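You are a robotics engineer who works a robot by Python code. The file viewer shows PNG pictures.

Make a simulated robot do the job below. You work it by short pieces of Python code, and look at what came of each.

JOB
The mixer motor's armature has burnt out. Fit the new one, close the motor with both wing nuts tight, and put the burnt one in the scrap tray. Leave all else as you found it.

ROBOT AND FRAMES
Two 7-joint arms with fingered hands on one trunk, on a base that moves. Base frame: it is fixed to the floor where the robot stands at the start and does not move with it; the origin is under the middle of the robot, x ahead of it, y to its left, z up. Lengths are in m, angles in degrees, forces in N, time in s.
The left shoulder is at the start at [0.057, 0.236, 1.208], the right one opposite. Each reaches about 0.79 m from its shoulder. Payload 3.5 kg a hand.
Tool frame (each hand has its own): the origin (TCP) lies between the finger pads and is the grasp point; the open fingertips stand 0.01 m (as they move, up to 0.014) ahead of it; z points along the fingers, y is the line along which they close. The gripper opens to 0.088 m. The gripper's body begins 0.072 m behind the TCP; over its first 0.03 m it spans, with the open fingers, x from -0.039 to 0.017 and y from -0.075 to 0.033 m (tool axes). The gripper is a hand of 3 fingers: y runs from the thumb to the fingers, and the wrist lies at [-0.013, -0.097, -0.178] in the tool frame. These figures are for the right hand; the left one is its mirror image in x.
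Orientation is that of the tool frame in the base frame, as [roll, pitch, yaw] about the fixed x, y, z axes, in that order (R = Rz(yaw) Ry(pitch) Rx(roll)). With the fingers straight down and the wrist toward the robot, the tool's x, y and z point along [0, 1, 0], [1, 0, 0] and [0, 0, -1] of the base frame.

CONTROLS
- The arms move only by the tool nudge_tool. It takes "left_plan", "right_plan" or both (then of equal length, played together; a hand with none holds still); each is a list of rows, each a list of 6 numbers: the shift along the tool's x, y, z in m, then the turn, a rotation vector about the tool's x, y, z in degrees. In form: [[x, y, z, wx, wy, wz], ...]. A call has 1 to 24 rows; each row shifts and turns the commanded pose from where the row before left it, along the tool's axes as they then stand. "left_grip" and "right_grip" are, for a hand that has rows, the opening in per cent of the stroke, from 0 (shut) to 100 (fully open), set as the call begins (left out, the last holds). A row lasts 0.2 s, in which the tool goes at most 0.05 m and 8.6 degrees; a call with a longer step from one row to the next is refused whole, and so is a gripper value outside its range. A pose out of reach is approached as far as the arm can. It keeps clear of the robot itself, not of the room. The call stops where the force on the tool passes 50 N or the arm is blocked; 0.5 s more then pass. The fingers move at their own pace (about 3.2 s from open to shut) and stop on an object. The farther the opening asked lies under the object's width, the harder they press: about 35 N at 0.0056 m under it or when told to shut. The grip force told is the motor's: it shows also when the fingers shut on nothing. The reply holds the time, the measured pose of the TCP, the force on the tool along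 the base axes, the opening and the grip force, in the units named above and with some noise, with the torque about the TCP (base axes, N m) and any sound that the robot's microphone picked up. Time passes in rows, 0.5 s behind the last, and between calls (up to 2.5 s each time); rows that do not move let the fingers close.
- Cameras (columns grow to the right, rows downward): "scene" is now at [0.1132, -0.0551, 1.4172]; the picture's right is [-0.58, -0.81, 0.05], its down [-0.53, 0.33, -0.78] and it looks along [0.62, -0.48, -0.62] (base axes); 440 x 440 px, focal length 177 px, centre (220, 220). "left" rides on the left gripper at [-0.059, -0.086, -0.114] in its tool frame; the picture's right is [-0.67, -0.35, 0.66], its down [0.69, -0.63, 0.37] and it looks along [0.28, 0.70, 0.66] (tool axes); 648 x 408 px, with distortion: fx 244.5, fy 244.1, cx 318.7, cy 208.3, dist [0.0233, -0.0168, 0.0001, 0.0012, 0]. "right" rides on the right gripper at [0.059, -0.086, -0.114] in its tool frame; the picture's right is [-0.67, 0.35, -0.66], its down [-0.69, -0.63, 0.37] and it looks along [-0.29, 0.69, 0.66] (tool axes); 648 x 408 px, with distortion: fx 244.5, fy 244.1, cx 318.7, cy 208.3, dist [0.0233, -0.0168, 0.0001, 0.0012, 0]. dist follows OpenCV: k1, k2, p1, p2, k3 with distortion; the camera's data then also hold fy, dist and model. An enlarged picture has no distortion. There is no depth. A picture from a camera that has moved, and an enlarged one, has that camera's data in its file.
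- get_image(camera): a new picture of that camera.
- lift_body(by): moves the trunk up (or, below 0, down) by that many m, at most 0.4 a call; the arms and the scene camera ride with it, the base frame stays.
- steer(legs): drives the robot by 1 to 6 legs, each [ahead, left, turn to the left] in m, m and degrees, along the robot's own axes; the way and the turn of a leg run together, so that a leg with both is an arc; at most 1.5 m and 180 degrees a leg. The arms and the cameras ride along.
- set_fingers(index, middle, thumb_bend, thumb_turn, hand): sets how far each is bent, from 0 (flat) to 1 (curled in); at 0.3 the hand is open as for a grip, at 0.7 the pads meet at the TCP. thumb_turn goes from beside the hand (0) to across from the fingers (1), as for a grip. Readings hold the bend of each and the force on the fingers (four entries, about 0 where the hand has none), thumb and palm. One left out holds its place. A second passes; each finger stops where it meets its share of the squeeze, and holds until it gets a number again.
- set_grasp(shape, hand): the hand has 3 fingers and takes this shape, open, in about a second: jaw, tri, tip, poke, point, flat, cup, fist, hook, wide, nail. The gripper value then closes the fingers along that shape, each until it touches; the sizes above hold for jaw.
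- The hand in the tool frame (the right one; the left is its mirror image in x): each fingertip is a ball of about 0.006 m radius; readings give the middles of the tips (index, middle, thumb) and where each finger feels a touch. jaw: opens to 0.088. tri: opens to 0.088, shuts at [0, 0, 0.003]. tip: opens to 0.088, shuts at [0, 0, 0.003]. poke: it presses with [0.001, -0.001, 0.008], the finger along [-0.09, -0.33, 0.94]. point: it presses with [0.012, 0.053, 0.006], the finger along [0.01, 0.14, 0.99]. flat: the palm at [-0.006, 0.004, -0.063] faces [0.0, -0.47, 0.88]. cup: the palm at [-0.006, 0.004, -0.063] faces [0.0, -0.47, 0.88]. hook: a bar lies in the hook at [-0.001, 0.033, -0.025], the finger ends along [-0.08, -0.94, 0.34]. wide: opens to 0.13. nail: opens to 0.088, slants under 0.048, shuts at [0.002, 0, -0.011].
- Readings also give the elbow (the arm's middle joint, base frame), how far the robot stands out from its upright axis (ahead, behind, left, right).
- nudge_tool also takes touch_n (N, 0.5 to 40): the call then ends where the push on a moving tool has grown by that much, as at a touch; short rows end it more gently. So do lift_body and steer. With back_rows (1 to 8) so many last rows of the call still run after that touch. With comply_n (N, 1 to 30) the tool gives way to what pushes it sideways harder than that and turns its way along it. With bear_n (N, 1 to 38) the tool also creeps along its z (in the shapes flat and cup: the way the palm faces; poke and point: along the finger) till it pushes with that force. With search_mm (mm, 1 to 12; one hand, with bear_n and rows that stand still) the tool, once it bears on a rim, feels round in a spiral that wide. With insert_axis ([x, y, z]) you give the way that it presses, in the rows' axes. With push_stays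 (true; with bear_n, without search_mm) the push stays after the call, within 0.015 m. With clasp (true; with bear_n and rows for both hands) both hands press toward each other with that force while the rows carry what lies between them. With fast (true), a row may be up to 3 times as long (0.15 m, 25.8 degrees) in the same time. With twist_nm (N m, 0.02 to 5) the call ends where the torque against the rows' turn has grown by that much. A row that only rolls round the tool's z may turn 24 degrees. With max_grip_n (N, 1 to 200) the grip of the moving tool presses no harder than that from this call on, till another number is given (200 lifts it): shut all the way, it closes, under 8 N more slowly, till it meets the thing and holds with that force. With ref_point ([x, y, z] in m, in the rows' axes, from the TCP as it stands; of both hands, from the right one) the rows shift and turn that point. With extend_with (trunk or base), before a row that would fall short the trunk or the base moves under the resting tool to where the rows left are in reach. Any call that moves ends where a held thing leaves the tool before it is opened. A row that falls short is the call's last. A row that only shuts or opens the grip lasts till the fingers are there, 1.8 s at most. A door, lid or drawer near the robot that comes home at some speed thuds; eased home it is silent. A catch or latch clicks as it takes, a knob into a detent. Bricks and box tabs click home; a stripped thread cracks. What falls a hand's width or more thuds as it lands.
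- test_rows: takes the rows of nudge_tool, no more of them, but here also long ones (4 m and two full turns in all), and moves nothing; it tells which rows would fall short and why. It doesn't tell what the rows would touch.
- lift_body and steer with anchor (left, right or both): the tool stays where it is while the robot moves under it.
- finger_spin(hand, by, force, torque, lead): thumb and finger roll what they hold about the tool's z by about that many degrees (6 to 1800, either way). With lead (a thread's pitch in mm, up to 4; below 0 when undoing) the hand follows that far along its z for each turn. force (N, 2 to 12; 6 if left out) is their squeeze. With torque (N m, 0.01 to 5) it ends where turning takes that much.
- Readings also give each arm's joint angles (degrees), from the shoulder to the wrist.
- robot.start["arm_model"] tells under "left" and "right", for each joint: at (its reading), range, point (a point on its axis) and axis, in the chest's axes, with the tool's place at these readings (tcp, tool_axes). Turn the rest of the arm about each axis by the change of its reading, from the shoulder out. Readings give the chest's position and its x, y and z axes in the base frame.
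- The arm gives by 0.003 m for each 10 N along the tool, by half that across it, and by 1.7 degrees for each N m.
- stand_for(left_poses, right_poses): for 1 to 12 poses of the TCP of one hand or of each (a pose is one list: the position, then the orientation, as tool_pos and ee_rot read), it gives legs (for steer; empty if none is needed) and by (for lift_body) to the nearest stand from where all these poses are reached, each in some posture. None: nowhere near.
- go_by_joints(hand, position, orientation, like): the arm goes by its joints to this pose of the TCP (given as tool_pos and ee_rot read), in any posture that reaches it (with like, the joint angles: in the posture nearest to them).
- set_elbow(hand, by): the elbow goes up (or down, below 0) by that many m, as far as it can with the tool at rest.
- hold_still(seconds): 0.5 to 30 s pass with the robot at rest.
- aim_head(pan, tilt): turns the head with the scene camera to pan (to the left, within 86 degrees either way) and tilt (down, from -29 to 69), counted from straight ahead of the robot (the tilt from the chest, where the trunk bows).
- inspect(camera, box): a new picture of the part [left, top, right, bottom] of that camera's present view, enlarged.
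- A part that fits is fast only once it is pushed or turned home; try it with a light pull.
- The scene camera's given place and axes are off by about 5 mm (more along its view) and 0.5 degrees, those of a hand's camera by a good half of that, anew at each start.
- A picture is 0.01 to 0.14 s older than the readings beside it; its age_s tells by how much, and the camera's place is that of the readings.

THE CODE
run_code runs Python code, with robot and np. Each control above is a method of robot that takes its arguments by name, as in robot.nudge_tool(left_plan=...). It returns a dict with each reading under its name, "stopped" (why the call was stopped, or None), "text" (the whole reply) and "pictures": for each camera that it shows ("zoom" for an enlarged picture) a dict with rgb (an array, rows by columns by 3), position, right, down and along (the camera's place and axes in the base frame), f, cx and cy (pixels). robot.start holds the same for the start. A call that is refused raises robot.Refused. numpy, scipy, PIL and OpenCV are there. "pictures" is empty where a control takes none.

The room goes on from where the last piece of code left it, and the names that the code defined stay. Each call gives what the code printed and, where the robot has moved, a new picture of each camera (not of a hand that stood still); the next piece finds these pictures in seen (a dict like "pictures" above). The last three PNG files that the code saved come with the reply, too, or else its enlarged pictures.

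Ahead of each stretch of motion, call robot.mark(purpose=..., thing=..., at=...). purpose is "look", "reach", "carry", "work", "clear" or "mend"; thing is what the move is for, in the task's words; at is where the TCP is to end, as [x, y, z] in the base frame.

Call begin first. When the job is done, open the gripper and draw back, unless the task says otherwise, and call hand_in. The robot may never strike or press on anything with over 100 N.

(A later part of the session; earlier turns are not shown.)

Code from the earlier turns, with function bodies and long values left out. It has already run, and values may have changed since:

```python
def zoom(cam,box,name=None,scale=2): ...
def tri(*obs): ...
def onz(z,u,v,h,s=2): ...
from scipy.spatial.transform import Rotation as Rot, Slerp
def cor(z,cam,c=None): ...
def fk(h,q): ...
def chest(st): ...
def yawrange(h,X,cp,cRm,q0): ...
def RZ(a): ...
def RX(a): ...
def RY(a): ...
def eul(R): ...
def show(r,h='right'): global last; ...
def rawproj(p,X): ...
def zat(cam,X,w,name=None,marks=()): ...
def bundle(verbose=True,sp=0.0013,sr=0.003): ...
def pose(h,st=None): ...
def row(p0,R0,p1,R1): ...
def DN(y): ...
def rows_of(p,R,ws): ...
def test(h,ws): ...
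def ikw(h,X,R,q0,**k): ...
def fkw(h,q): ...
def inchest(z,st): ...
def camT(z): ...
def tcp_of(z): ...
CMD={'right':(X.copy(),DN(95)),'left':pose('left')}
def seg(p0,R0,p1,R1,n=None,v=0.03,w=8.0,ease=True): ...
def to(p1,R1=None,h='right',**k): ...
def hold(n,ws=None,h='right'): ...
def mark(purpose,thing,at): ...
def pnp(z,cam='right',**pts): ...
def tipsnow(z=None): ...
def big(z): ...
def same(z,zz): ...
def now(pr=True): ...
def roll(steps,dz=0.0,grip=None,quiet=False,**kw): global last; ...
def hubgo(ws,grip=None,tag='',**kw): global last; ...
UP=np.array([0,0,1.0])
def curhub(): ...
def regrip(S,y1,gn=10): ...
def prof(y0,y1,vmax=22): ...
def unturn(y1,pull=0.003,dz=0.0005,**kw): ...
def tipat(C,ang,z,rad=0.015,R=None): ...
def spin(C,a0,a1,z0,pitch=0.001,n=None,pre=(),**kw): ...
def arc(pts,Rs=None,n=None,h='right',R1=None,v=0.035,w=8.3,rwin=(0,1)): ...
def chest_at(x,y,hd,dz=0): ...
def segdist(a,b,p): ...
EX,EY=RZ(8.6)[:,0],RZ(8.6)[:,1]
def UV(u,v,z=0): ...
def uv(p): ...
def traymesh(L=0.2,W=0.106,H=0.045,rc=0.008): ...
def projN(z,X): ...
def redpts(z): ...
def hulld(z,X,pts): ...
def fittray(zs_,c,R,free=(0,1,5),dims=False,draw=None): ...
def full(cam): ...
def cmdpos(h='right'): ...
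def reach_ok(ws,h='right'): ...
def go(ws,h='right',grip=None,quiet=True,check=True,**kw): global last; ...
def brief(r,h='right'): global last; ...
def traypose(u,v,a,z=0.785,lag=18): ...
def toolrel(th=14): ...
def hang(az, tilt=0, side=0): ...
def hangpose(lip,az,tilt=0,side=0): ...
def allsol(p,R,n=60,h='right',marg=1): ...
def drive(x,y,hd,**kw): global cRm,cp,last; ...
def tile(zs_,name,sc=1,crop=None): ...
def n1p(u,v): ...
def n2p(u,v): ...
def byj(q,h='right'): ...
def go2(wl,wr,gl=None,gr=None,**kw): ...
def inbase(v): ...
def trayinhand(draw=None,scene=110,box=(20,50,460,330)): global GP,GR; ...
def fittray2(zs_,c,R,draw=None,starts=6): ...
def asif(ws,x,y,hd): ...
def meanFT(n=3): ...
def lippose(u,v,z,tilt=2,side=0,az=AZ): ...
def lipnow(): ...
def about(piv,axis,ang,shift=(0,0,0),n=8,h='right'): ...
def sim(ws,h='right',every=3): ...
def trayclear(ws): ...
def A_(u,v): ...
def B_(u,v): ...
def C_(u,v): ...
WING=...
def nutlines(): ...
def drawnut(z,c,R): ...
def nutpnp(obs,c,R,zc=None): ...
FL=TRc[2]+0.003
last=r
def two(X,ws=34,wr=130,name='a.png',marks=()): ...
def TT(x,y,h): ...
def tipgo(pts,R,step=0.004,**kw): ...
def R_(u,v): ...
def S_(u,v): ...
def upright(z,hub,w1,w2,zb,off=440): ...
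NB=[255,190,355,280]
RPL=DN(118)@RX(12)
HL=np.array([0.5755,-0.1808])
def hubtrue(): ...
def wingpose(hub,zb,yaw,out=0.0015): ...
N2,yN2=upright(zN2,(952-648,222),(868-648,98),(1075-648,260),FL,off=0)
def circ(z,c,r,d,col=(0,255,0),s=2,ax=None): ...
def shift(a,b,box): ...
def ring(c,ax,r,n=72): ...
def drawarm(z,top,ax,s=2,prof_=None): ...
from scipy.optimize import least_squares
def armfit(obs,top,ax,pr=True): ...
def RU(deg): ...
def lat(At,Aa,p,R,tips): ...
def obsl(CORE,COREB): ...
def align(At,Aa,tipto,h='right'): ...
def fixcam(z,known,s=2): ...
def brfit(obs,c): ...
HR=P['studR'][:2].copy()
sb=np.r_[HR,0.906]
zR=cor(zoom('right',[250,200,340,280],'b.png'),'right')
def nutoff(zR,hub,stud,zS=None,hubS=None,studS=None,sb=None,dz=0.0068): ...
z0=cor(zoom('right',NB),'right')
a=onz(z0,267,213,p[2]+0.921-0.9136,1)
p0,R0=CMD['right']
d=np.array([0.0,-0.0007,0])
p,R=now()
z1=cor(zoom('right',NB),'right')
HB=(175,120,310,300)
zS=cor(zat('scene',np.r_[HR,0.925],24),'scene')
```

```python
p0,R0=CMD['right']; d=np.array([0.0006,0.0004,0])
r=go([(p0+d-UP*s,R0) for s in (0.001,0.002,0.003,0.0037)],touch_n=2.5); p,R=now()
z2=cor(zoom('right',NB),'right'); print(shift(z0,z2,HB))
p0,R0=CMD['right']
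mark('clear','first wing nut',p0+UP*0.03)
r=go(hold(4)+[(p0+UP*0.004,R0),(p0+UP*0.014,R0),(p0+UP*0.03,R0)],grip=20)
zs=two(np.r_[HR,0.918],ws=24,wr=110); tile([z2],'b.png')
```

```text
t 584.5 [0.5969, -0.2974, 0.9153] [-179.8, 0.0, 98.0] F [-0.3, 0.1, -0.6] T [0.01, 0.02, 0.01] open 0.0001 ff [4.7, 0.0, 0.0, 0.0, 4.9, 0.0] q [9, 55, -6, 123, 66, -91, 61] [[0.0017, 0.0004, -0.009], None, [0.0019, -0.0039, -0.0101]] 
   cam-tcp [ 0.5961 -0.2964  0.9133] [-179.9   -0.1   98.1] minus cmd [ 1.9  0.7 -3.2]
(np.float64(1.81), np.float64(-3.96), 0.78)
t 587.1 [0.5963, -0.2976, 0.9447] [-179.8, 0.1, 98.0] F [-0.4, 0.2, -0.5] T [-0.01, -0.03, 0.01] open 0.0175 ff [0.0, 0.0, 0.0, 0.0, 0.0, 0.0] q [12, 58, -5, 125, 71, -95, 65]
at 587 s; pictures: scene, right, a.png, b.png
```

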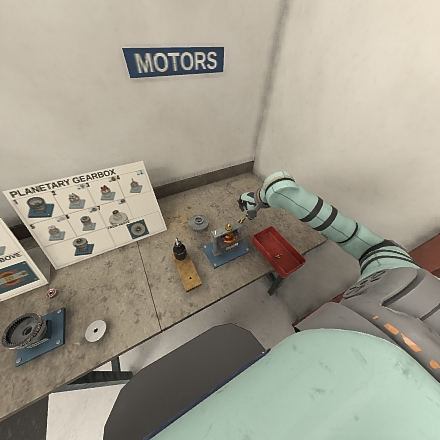

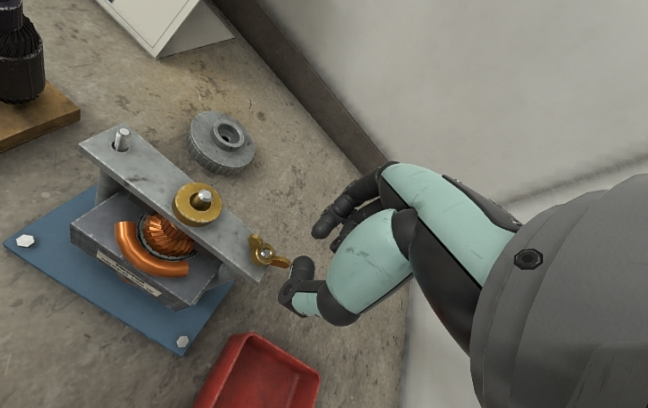

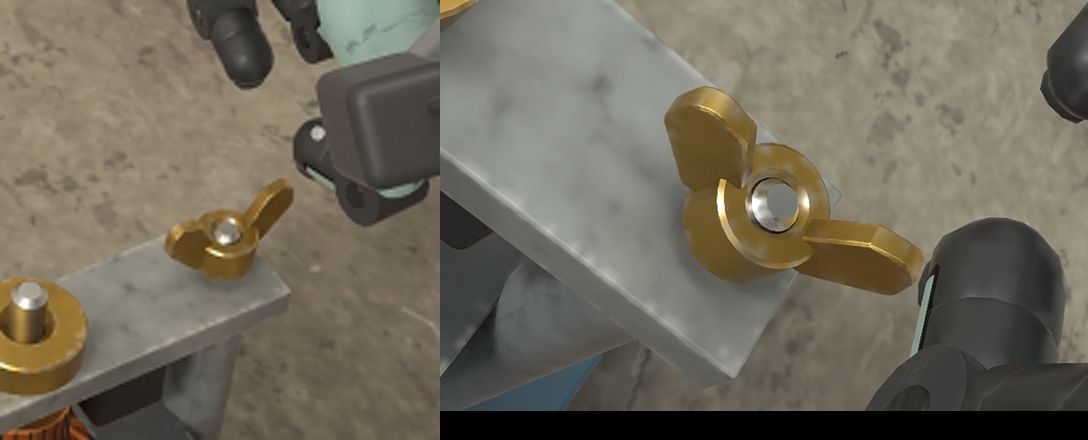

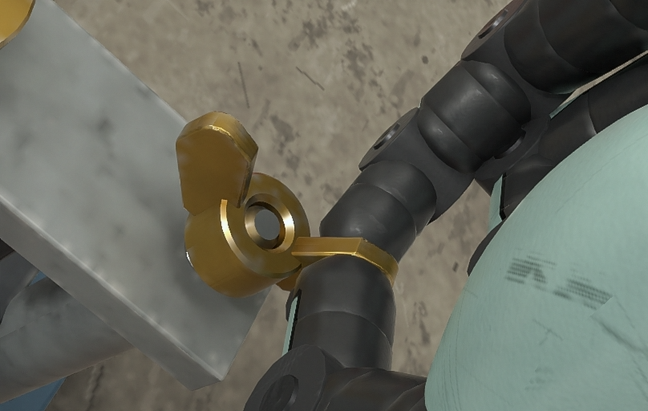

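```python
_,yR=upright(zs[1],(773,205),(707,94),(876,235),0.9102); zRloose=zs[1]
pw2_,Rw2=wingpose(N2,FL,92.5)
mark('reach','second wing nut',pw2_)
pc=pw2_+np.array([-0.001,-0.0005,0.0033])
p0=CMD['right'][0]
ws=arc([p0+np.array([-0.015,-0.055,0.005]),(0.50,-0.43,0.87),pc+UP*0.04,pc],R1=Rw2,v=0.03)
r=go(ws+hold(1,ws)); p,R=now(); print((p-pw2_)*1000)
z0=cor(zoom('right',NB),'right'); tile([z0],'a.png')
```

```text
nut [ 0.5918 -0.2833  0.9102] wing mid [ 0.5892 -0.2794  0.9304] yaw 99.7
t 590.3 [0.4829, -0.4351, 0.7671] [-179.9, -0.2, 92.8] F [-0.3, -0.6, -0.5] T [0.02, 0.0, 0.01] open 0.0175 ff [0.1, 0.1, 0.0, 0.1, 0.0, 0.1] q [-24, 38, 11, 112, 54, -57, 20]  
   cam-tcp [ 0.4854 -0.4346  0.7668] [-179.9   -0.1   92.8] minus cmd [ 2.7  0.3 -1.8]
[ 1.6989 -0.224   1.4695]
at 590 s; pictures: scene, right, a.png
```

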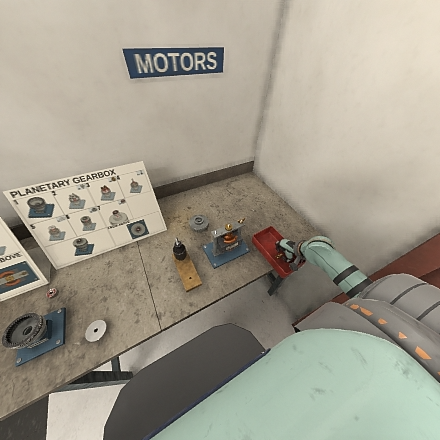

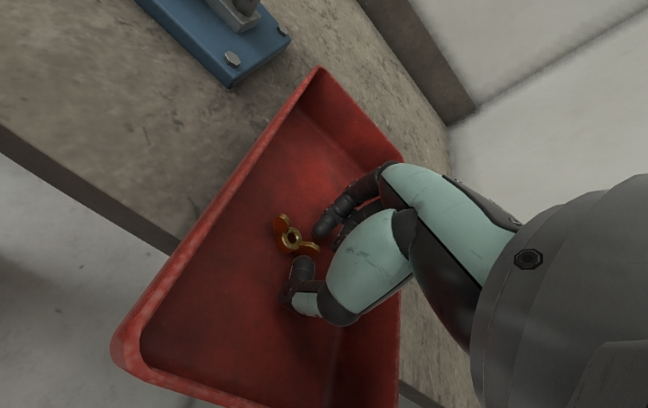

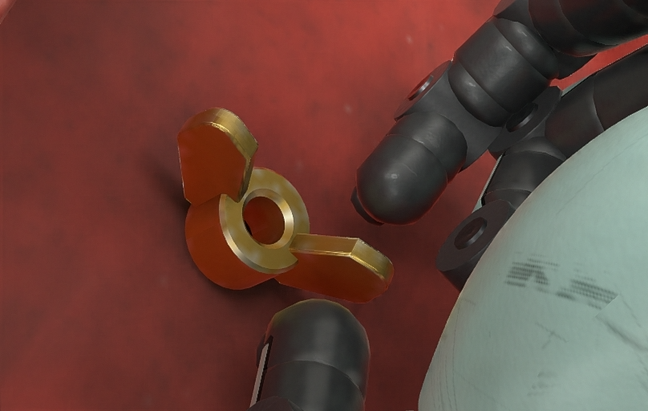

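```python
pc=pc+np.array([-0.0004,0,-0.0005])
r=go([(pc,Rw2)]*9,grip=0,max_grip_n=6); pfl,R=now()
z1=cor(zoom('right',NB),'right')
assert min(r['right_finger forces'][0],r['right_finger forces'][4])>2
YP=84; pS,RS_=wingpose(HL,0.9112,YP); mark('carry','second wing nut',pS)
r=go([(pc+UP*d,Rw2) for d in (0.003,0.009,0.018)])
z2=cor(zoom('right',NB),'right'); s=shift(z1,z2,HB); print(s); assert max(map(abs,s[:2]))<8
pS,RS_=wingpose(HL,0.9265,YP); pSc=pS+np.array([-0.001,0.0,0.003])
ws=arc([(0.49,-0.43,0.87),(0.54,-0.33,0.96),pSc+UP*0.03-EY*0.01,pSc],R1=RS_,v=0.024); print(len(ws))
r=go(ws+hold(1,ws)); p,R=now(); print((p-pS)*1000)
z0=cor(zoom('right',NB),'right'); print(shift(z2,z0,HB))
zR=cor(zoom('right',[250,200,340,280],'b.png'),'right')
zS=cor(zat('scene',np.r_[HL,0.925],24,'a.png'),'scene')
```

```text
t 593.2 [0.4825, -0.4358, 0.7655] [-179.9, -0.1, 92.8] F [0.1, -0.03, 0.07] T [0.03, 0.0, -0.01] open 0.0 ff [4.3, 0.0, 0.1, 0.1, 4.4, 0.0] q [-24, 38, 11, 112, 54, -57, 20] [[0.0029, -0.001, -0.01], None, [0.0035, -0.005, -0.0109]] 
   cam-tcp [ 0.4828 -0.4354  0.7647] [-179.9   -0.1   92.8] minus cmd [ 0.5 -0.5 -3.5]
t 594.3 [0.484, -0.4346, 0.7844] [-179.9, -0.1, 92.8] F [0.7, 0.5, -0.1] T [-0.03, 0.03, 0.03] open 0.0 ff [4.4, 0.0, 0.1, 0.0, 4.4, 0.1] q [-25, 40, 13, 115, 55, -60, 23] [[0.0027, -0.0011, -0.0104], None, [0.0026, -0.0036, -0.0114]] 
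(np.float64(0.02), np.float64(-0.11), 0.88)
21
t 599.2 [0.5748, -0.1951, 0.9309] [-179.6, 0.0, 84.1] F [-0.5, 0.2, -0.3] T [0.0, -0.03, 0.02] open 0.0 ff [4.4, 0.0, 0.0, 0.1, 4.6, 0.0] q [26, 45, -26, 131, 66, -126, 106] [[0.0041, -0.001, -0.0104], None, [0.0038, -0.0042, -0.011]] 
   cam-tcp [ 0.5744 -0.1936  0.9291] [-179.6    0.    84.1] minus cmd [ 1.4  1.5 -3.1]
[ 0.3862  1.5353 -0.1467]
(np.float64(0.26), np.float64(-1.31), 0.64)
at 599 s; pictures: scene, right, b.png, a.png
```

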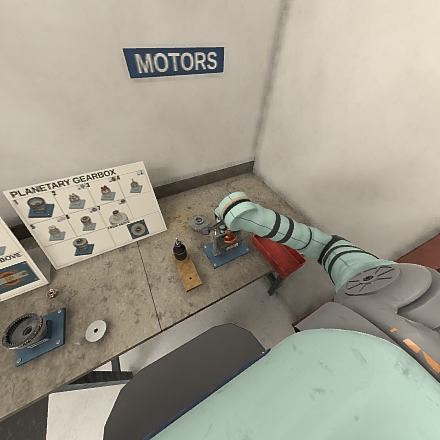

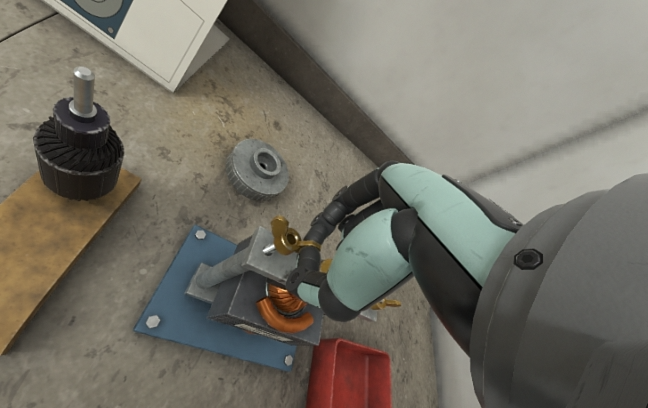

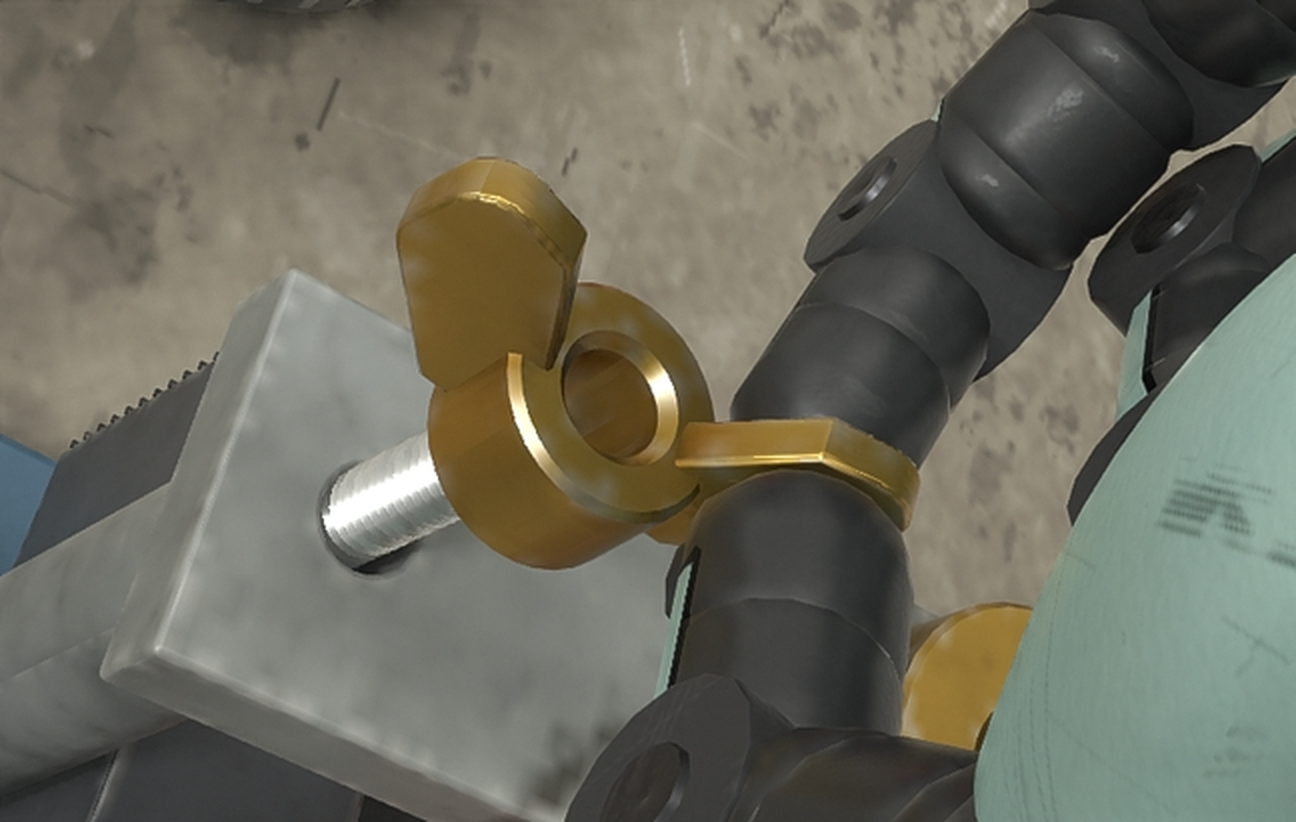

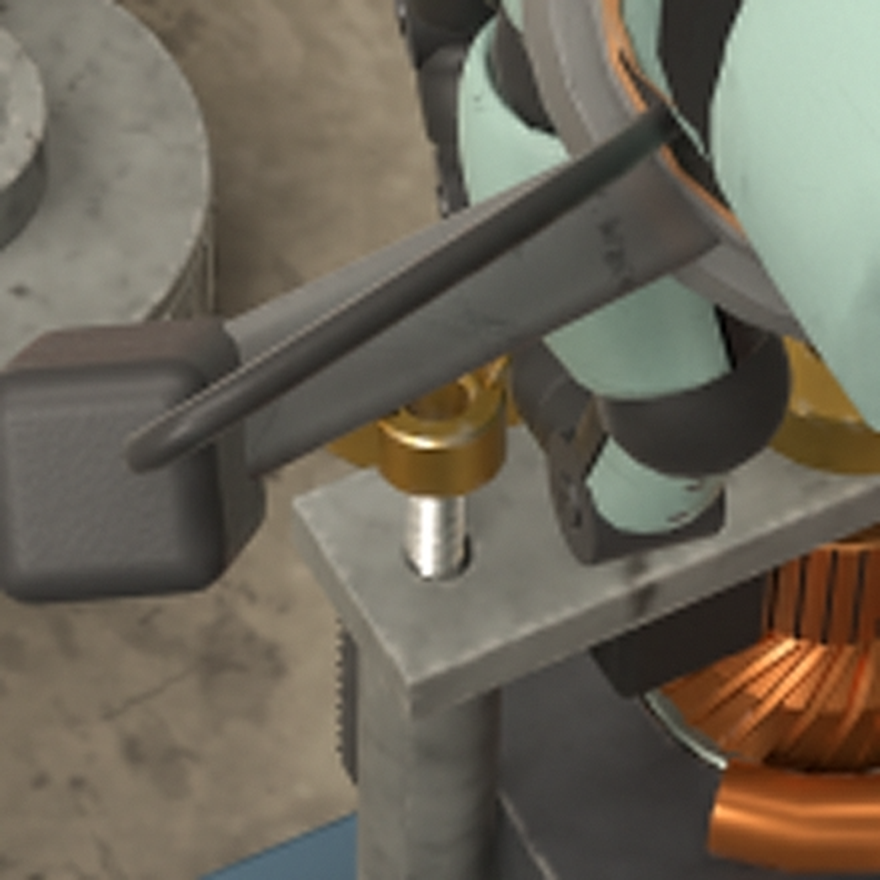

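```python
sb=np.r_[HL,0.906]
nutoff(zR,(621,398),(366,518),zS,(442,397),(436,554),sb,dz=0.0072)
e=(onz(zR,621,398,p[2]+0.0072)-onz(zR,366,518,0.906)); d=-np.r_[e[:2],0]*0.8
assert np.linalg.norm(d)<0.002
p0,R0=CMD['right']
r=go([(p0+d-UP*s,R0) for s in np.arange(0.001,0.0111,0.001)],touch_n=2.5); p,R=now()
z1=cor(zoom('right',NB),'right'); print(shift(z0,z1,HB))
zS=cor(zat('scene',np.r_[HL,0.925],24),'scene'); tile([zS,z1],'a.png',1.3)
```

```text
hand [-1.361   0.6756 30.2533]
   cam fix [[0.6, -1.5, 0.9]]
   cam fix [[0.2, -0.5, 0.3]]
tri [-0.8244  0.2238 29.1793] [0.3, 0.3] scene [-1.9529  0.6011 30.2533]
t 602.1 [0.5746, -0.1953, 0.9214] [-179.6, 0.0, 84.1] F [-0.3, -0.1, 2.0] T [0.04, -0.01, 0.0] open 0.0 ff [4.8, 0.1, 0.0, 0.0, 5.3, 0.0] q [25, 45, -27, 130, 63, -123, 104] [[0.0037, -0.0007, -0.0094], None, [0.0044, -0.0044, -0.0112]] ["stopped in row 11 (right hand): the force on the tool changed by as much as was asked; the commanded pose now lies on the row's line, as far along as the tool got"]
   cam-tcp [ 0.5752 -0.1962  0.9197] [-179.6   -0.1   84. ] minus cmd [ 0.6 -0.9 -1.7]
(np.float64(9.11), np.float64(-12.36), 0.67)
at 602 s; pictures: scene, right, a.png
```

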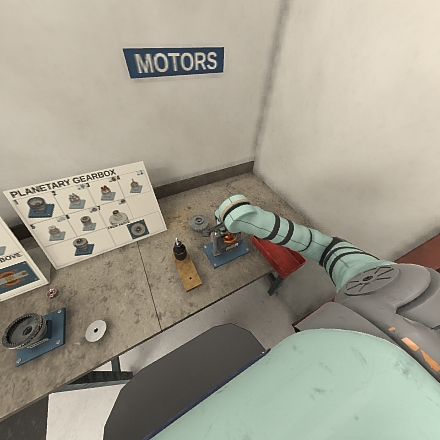

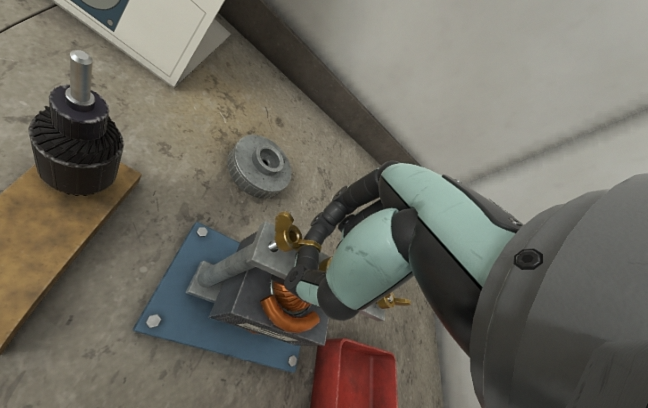

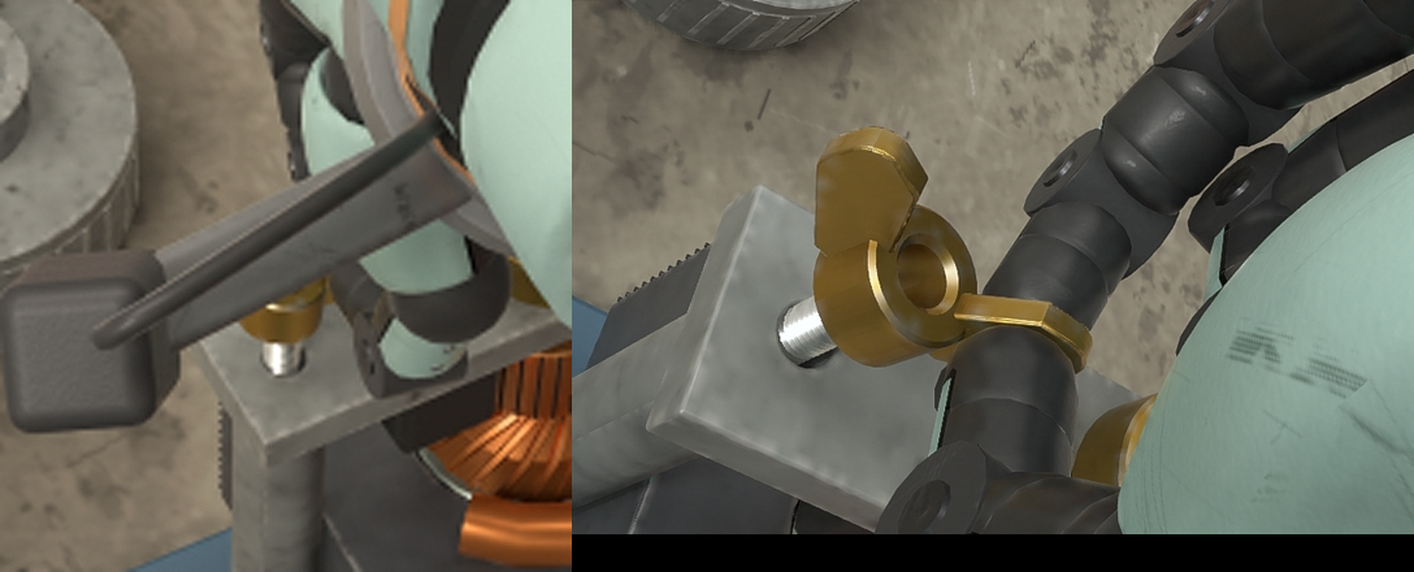

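```python
zR0=zR
zR=cor(zoom('right',[250,200,340,280],'b.png'),'right')
zS=cor(zat('scene',np.r_[HL,0.92],16,'a.png'),'scene')
```

```text
at 602 s; pictures: b.png, a.png
```

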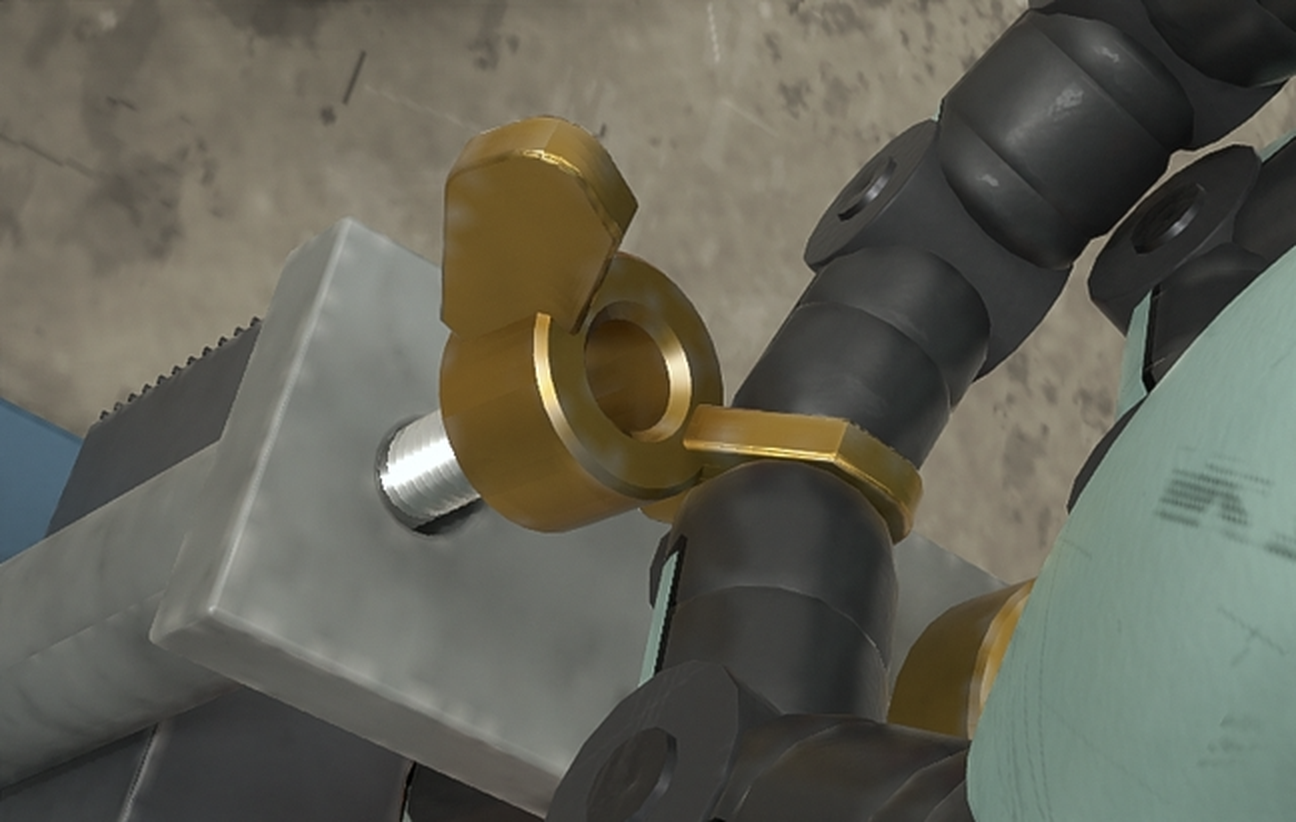

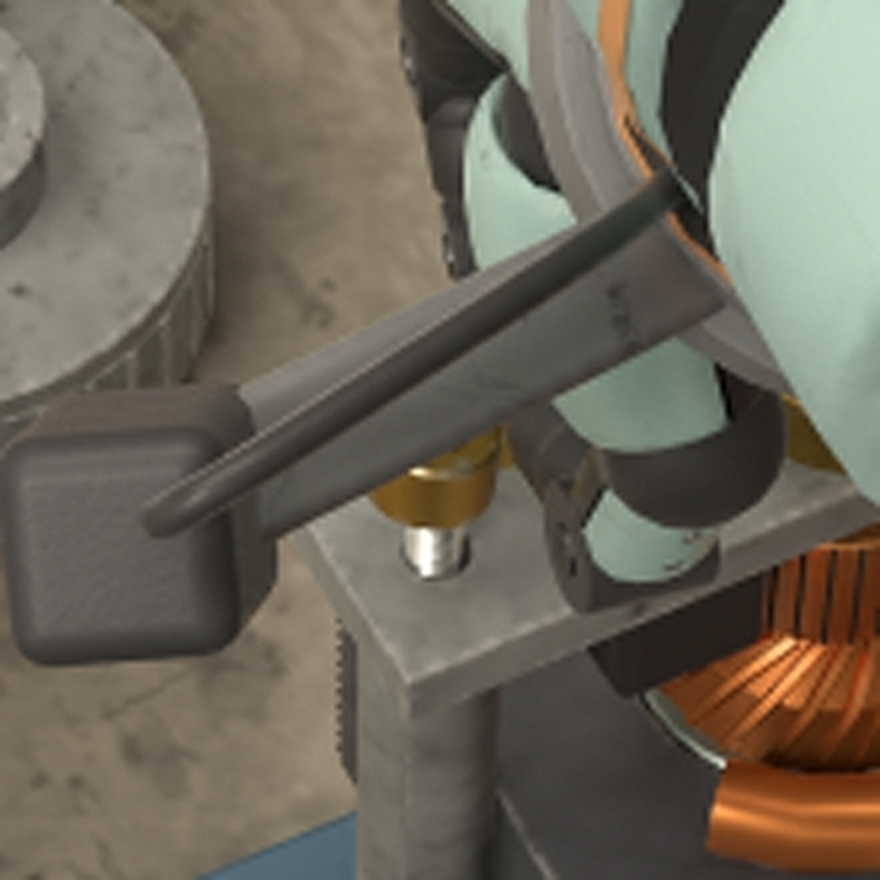

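```python
print(WING*1000)
zb0=0.9291-0.0022
pts=[((621,398),(638,372),0.0095),((571,272),(620,245),0.0195),((587,234),(637,204),0.0195),((420,372),(441,318),0.004),((514,354),(542,314),0.009),((833,420),(847,421),0.0195),((824,457),(835,458),0.0195),((688,423),(697,406),0.0095),((678,465),(684,447),0.0095),((548,367),(575,332),0.0095)]
X0=np.array([onz(zR0,*a,zb0+h) for a,b,h in pts]); c0=X0[0]-UP*0.0095
print(((X0-c0)@RZ(86)*1000).round(1))
def res(x):
    X=c0+x[:3]+(X0-c0)@Rot.from_rotvec(x[3:]).as_matrix().T
    piv=c0+x[:3]+Rot.from_rotvec(x[3:]).as_matrix()@(RZ(84)@[-0.0125,0,0.0135])
    return np.r_[(projN(zR,X)*2-np.array([b for a,b,h in pts])).ravel(),(piv[2]-(p[2]-0.0022+0.0135))*20000]
s=least_squares(res,np.r_[0,0,-0.008,0,0,0],x_scale=[0.001]*3+[0.01]*3); Rn_=Rot.from_rotvec(s.x[3:]).as_matrix()
st=onz(zR,424,476,0.906)
print('base-stud',(c0+s.x[:3]-st)*1000,'axis',Rn_[:,2],'rot',np.degrees(s.x[3:]),'rms',np.sqrt((s.fun**2).mean()))
```

```text
[[ 5.   7.5]
 [ 8.9 19.2]
 [12.  20.3]
 [14.8 20.2]
 [16.6 18.6]
 [17.4 15.5]
 [17.1 12.4]
 [ 8.6  2.6]
 [ 7.   2.9]]
[[ 0.   0.   9.5]
 [ 9.9  3.3 19.5]
 [10.2  0.8 19.5]
 [ 9.2  3.7  4. ]
 [ 6.7  2.2  9. ]
 [-7.7 -1.  19.5]
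 [-8.1  1.3 19.5]
 [-4.4 -1.8  9.5]
 [-5.1  0.9  9.5]
 [ 4.8  1.7  9.5]]
base-stud [ 0.4153  0.9765 13.1356] axis [-0.0327 -0.1177  0.9925] rot [ 6.8289 -1.6068 -4.5599] rms 1.4323368732775204
at 602 s; pictures: none, as the robot has not moved
```

```python
p0,R0=CMD['right']; piv=np.r_[HL,0.920]+(p0-p)
ax=np.cross(Rn_[:,2],UP); ax/=np.linalg.norm(ax)
ws=about(piv,ax,6.3,shift=(-0.0002,-0.0004,0.0003),n=4)
r=go(ws); z2=cor(zoom('right',NB),'right'); print(shift(z1,z2,HB))
p0,R0=CMD['right']
r=go([(p0-UP*s_,R0) for s_ in np.arange(0.001,0.0071,0.001)],touch_n=2.5); p,R=now()
z3=cor(zoom('right',NB),'right'); print(shift(z1,z3,HB))
zS=cor(zat('scene',np.r_[HL,0.925],24),'scene'); tile([z2,z3],'b.png'); tile([zS],'a.png',1.5)
```

```text
t 603.2 [0.5743, -0.1962, 0.9235] [-178.8, 6.4, 84.1] F [-0.3, 0.4, -0.7] T [-0.01, 0.02, 0.03] open 0.0 ff [4.7, 0.0, 0.0, 0.1, 4.6, 0.0] q [29, 43, -30, 128, 68, -134, 109] [[0.0037, -0.0011, -0.0109], None, [0.003, -0.0045, -0.0103]] 
(np.float64(-8.85), np.float64(-3.0), 0.8)
t 604.6 [0.5742, -0.1971, 0.9212] [-178.7, 6.2, 84.1] F [0.8, 0.7, 0.2] T [0.0, 0.02, 0.01] open 0.0 ff [4.7, 0.1, 0.0, 0.0, 4.5, 0.0] q [28, 43, -30, 128, 68, -134, 109] [[0.0041, -0.0002, -0.0103], None, [0.002, -0.0034, -0.0112]] ["stopped in row 5 (right hand): the force on the tool changed by as much as was asked; the commanded pose now lies on the row's line, as far along as the tool got"]
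   cam-tcp [ 0.5762 -0.1952  0.9208] [-178.7    6.2   84.1] minus cmd [ 2.   1.9 -0.4]
(np.float64(-9.08), np.float64(-3.55), 0.72)
at 605 s; pictures: scene, right, b.png, a.png
```

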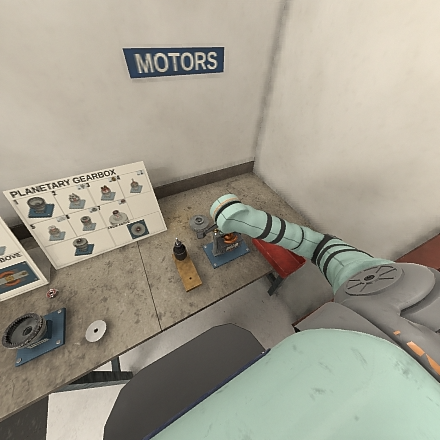

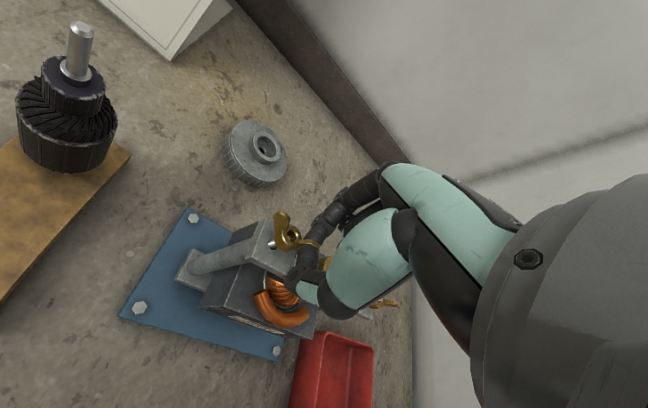

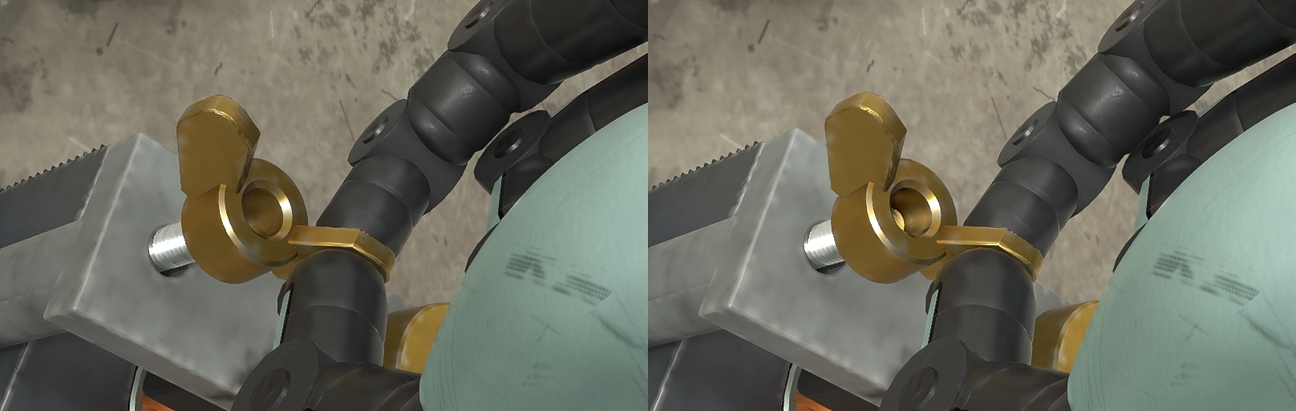

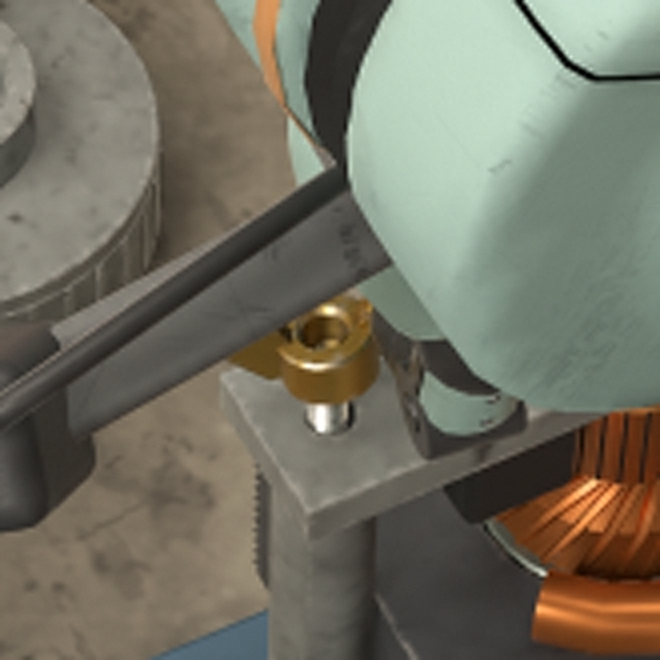

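```python
p0,R0=CMD['right']; d=np.array([0.0004,0.001,0])
r=go([(p0+d,R0)]+[(p0+d-UP*s_,R0) for s_ in np.arange(0.001,0.0061,0.001)]+[(p0+d-UP*0.006,R0)]*2,touch_n=3.5); p,R=now()
z4=cor(zoom('right',NB),'right'); print(shift(z3,z4,HB))
zS=cor(zat('scene',np.r_[HL,0.925],24),'scene'); tile([zS,z4],'a.png',1.3)
```

```text
t 606.7 [0.5752, -0.1955, 0.9152] [-178.8, 6.2, 84.1] F [0.33, -1.76, 0.15] T [0.01, 0.01, -0.02] open 0.0 ff [5.4, 0.1, 0.0, 0.1, 4.6, 0.0] q [28, 43, -31, 128, 66, -132, 108] [[0.004, -0.0016, -0.0092], None, [0.0031, -0.0036, -0.0121]] 
   cam-tcp [ 0.5761 -0.1954  0.9148] [-178.7    6.3   84.2] minus cmd [ 1.5  0.7 -0.4]
(np.float64(4.94), np.float64(4.44), 0.86)
at 607 s; pictures: scene, right, a.png
```

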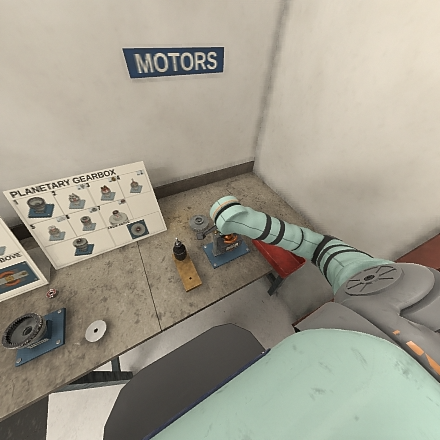

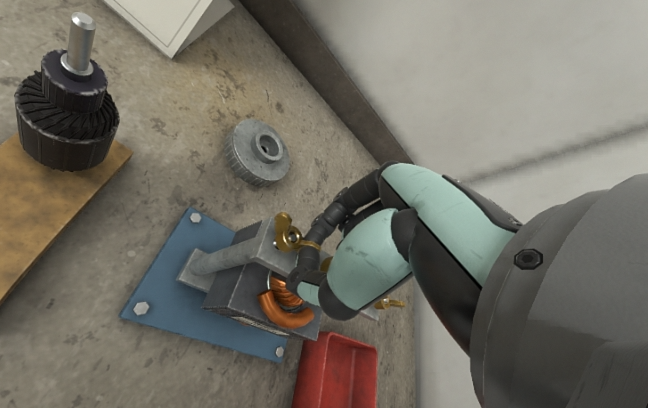

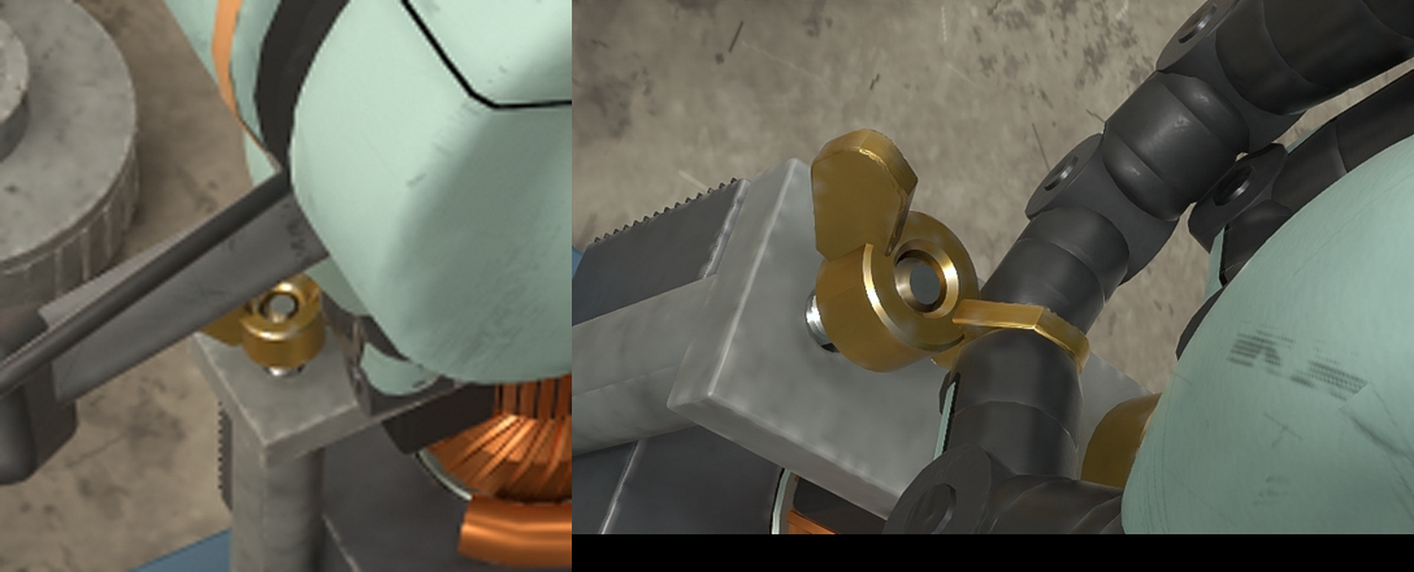

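```python
p0,R0=CMD['right']; p1=p0+np.array([0,-0.0005,-0.0012])
mark('clear','second wing nut',p0+UP*0.03)
r=go([(p1,R0)]*4+[(p0+UP*0.004,R0),(p0+UP*0.014,R0),(p0+UP*0.03,R0)],grip=26)
CL=HL-np.array([0.001,0.0005]); RP=RPL
pe=tipat(CL,-5,0.952)
mark('reach','second wing nut',tipat(CL,-5,0.927)[0])
r=go(to(*pe))
r=robot.set_grasp(shape='point',hand='right'); brief(r); print(r['right_fingertips'])
p,R=now()
zs=two(np.r_[HL,0.918],ws=24,wr=110,marks=[p+R@np.array(r['right_fingertips'][0])])
```

```text
t 608.6 [0.5736, -0.195, 0.9473] [-178.8, 6.2, 84.1] F [0.4, -0.2, -0.7] T [0.0, 0.01, 0.0] open 0.0233 ff [0.0, 0.0, 0.1, 0.0, 0.0, 0.0] q [31, 43, -28, 130, 76, -142, 114]  
t 610.1 [0.5471, -0.2185, 0.9611] [-168.0, -0.3, 118.2] F [0.4, 0.5, 0.0] T [0.01, -0.01, -0.04] open 0.0233 ff [0.0, 0.0, 0.1, 0.0, 0.0, 0.1] q [25, 51, -12, 129, 94, -120, 68]  
t 611.7 [0.5473, -0.2186, 0.9612] [-168.2, -0.1, 118.2] F [0.2, -1.1, 0.0] T [0.03, 0.02, -0.02] open 0.0001 ff [0.0, 0.0, 0.0, 0.0, 0.0, 0.0] q [25, 51, -12, 129, 94, -120, 68]  
[[0.0117, 0.0565, -0.0017], [-0.0079, -0.006, -0.0427], [0.016, 0.0277, -0.023]]
   cam-tcp [ 0.549  -0.2161  0.9618] [-168.1   -0.1  118.1] minus cmd [ 0.9  2.5 -0.8]
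at 612 s; pictures: scene, right, a.png
```

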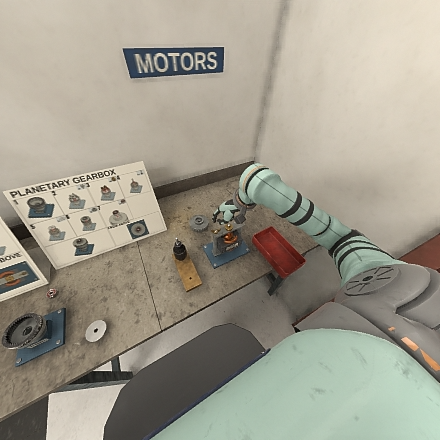

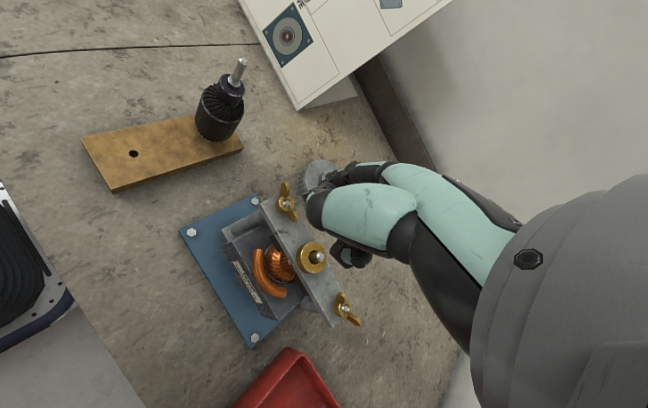

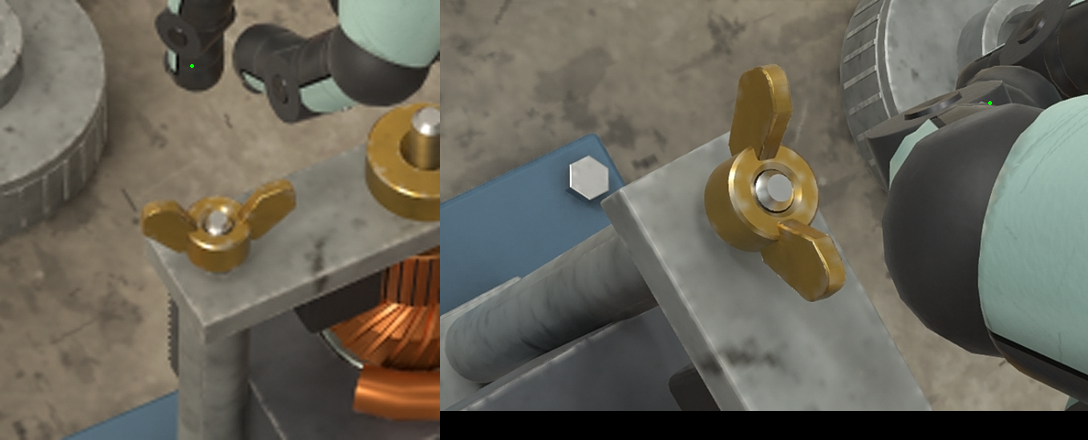

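```python
TIP=np.array([0.012,0.0555,-0.0013]); CL=HL-np.array([0.0008,0.0012]); zs0=zs
def spin2(C,a0,a1,z0,rad=0.0135,pre=(),step=30,**kw):
    n=int(np.ceil(abs(a1-a0)/step))
    ws=list(pre)+[tipat(C,a0+(a1-a0)*i/n,z0+0.001*(a1-a0)*i/n/360,rad) for i in range(1,n+1)]
    r=go(ws,**kw); print('   ',r['right_fingertips'][0],r['right_bend'])
    return z0+0.001*(a1-a0)/360
mark('work','second wing nut',tipat(CL,-1300,0.923)[0])
zt_=spin2(CL,-5,-545,0.9267,pre=[tipat(CL,-5,z_,0.0135) for z_ in (0.944,0.934,0.928,0.9267)])
p,R=now(); t=p+R@np.array(last['right_fingertips'][0]); d=(t[:2]-HL)*1000; print('tip',t,d)
zs=two(np.r_[HL,0.918],ws=24,wr=110)
```

```text
t 616.6 [0.5214, -0.2161, 0.9374] [-168.2, -0.2, 117.8] F [5.7, 0.7, 0.9] T [0.02, -0.14, -0.08] open 0.0806 ff [8.6, 0.0, 0.1, 0.0, 0.0, 0.0] q [18, 49, -12, 134, 88, -118, 67] [[-0.0012, 0.0649, -0.0011], None, None] 
    [0.0026, 0.0615, -0.004] [0.22, 1.0, 1.0, 0.87]
   cam-tcp [ 0.5204 -0.216   0.935 ] [-168.2   -0.1  118. ] minus cmd [ 1.7  1.1 -0.5]
tip [ 0.573  -0.185   0.9263] [-2.4526 -4.2441]
at 617 s; pictures: scene, right, a.png
```

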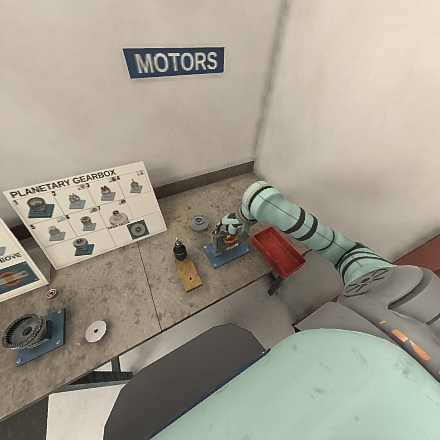

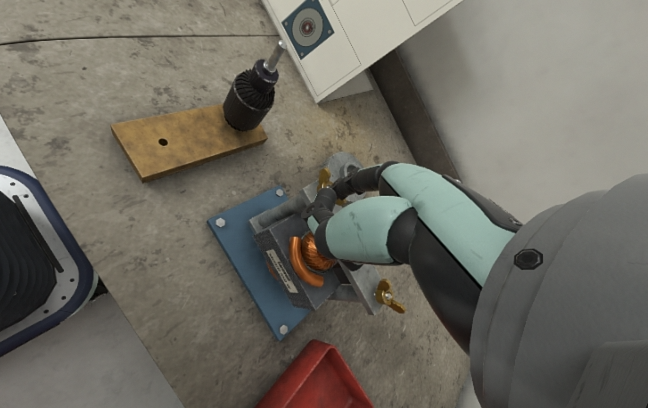

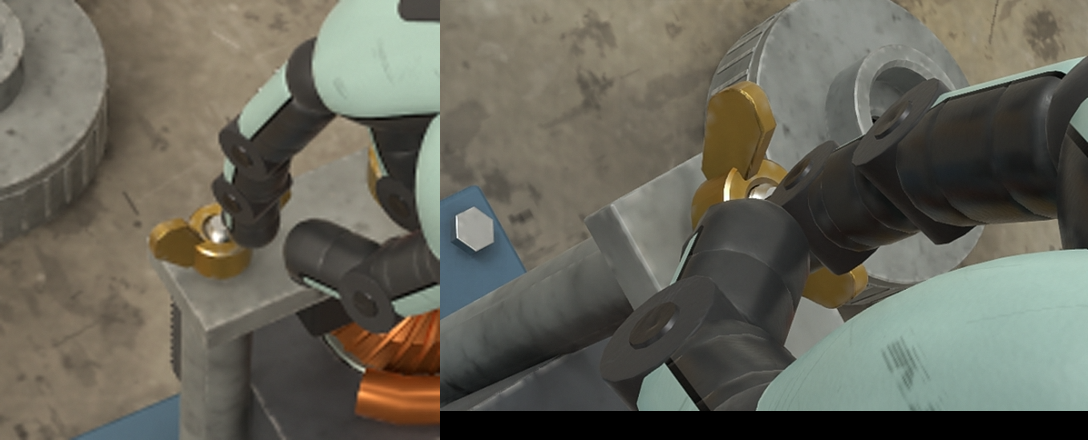

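```python
p0,R0=CMD['right']; d=np.array([0.0105,-0.003,0])
mark('mend','second wing nut',p0+d+UP*0.025)
r=go([(p0+d*0.4,R0),(p0+d*0.8,R0),(p0+d+UP*0.001,R0),(p0+d+UP*0.003,R0),(p0+d+UP*0.006,R0)]); print(r['right_fingertips'])
zs=two(np.r_[HL,0.918],ws=24,wr=110)
```

```text
t 618.3 [0.5292, -0.2192, 0.9429] [-168.1, -0.2, 118.0] F [-0.9, -0.2, -0.7] T [0.03, 0.01, 0.01] open 0.0806 ff [0.0, 0.1, 0.0, 0.0, 0.0, 0.1] q [20, 50, -12, 132, 90, -118, 66]  
[[0.0122, 0.0515, -0.0002], [-0.0084, -0.0061, -0.0489], [0.0148, 0.026, -0.0223]]
at 618 s; pictures: scene, right, a.png
```

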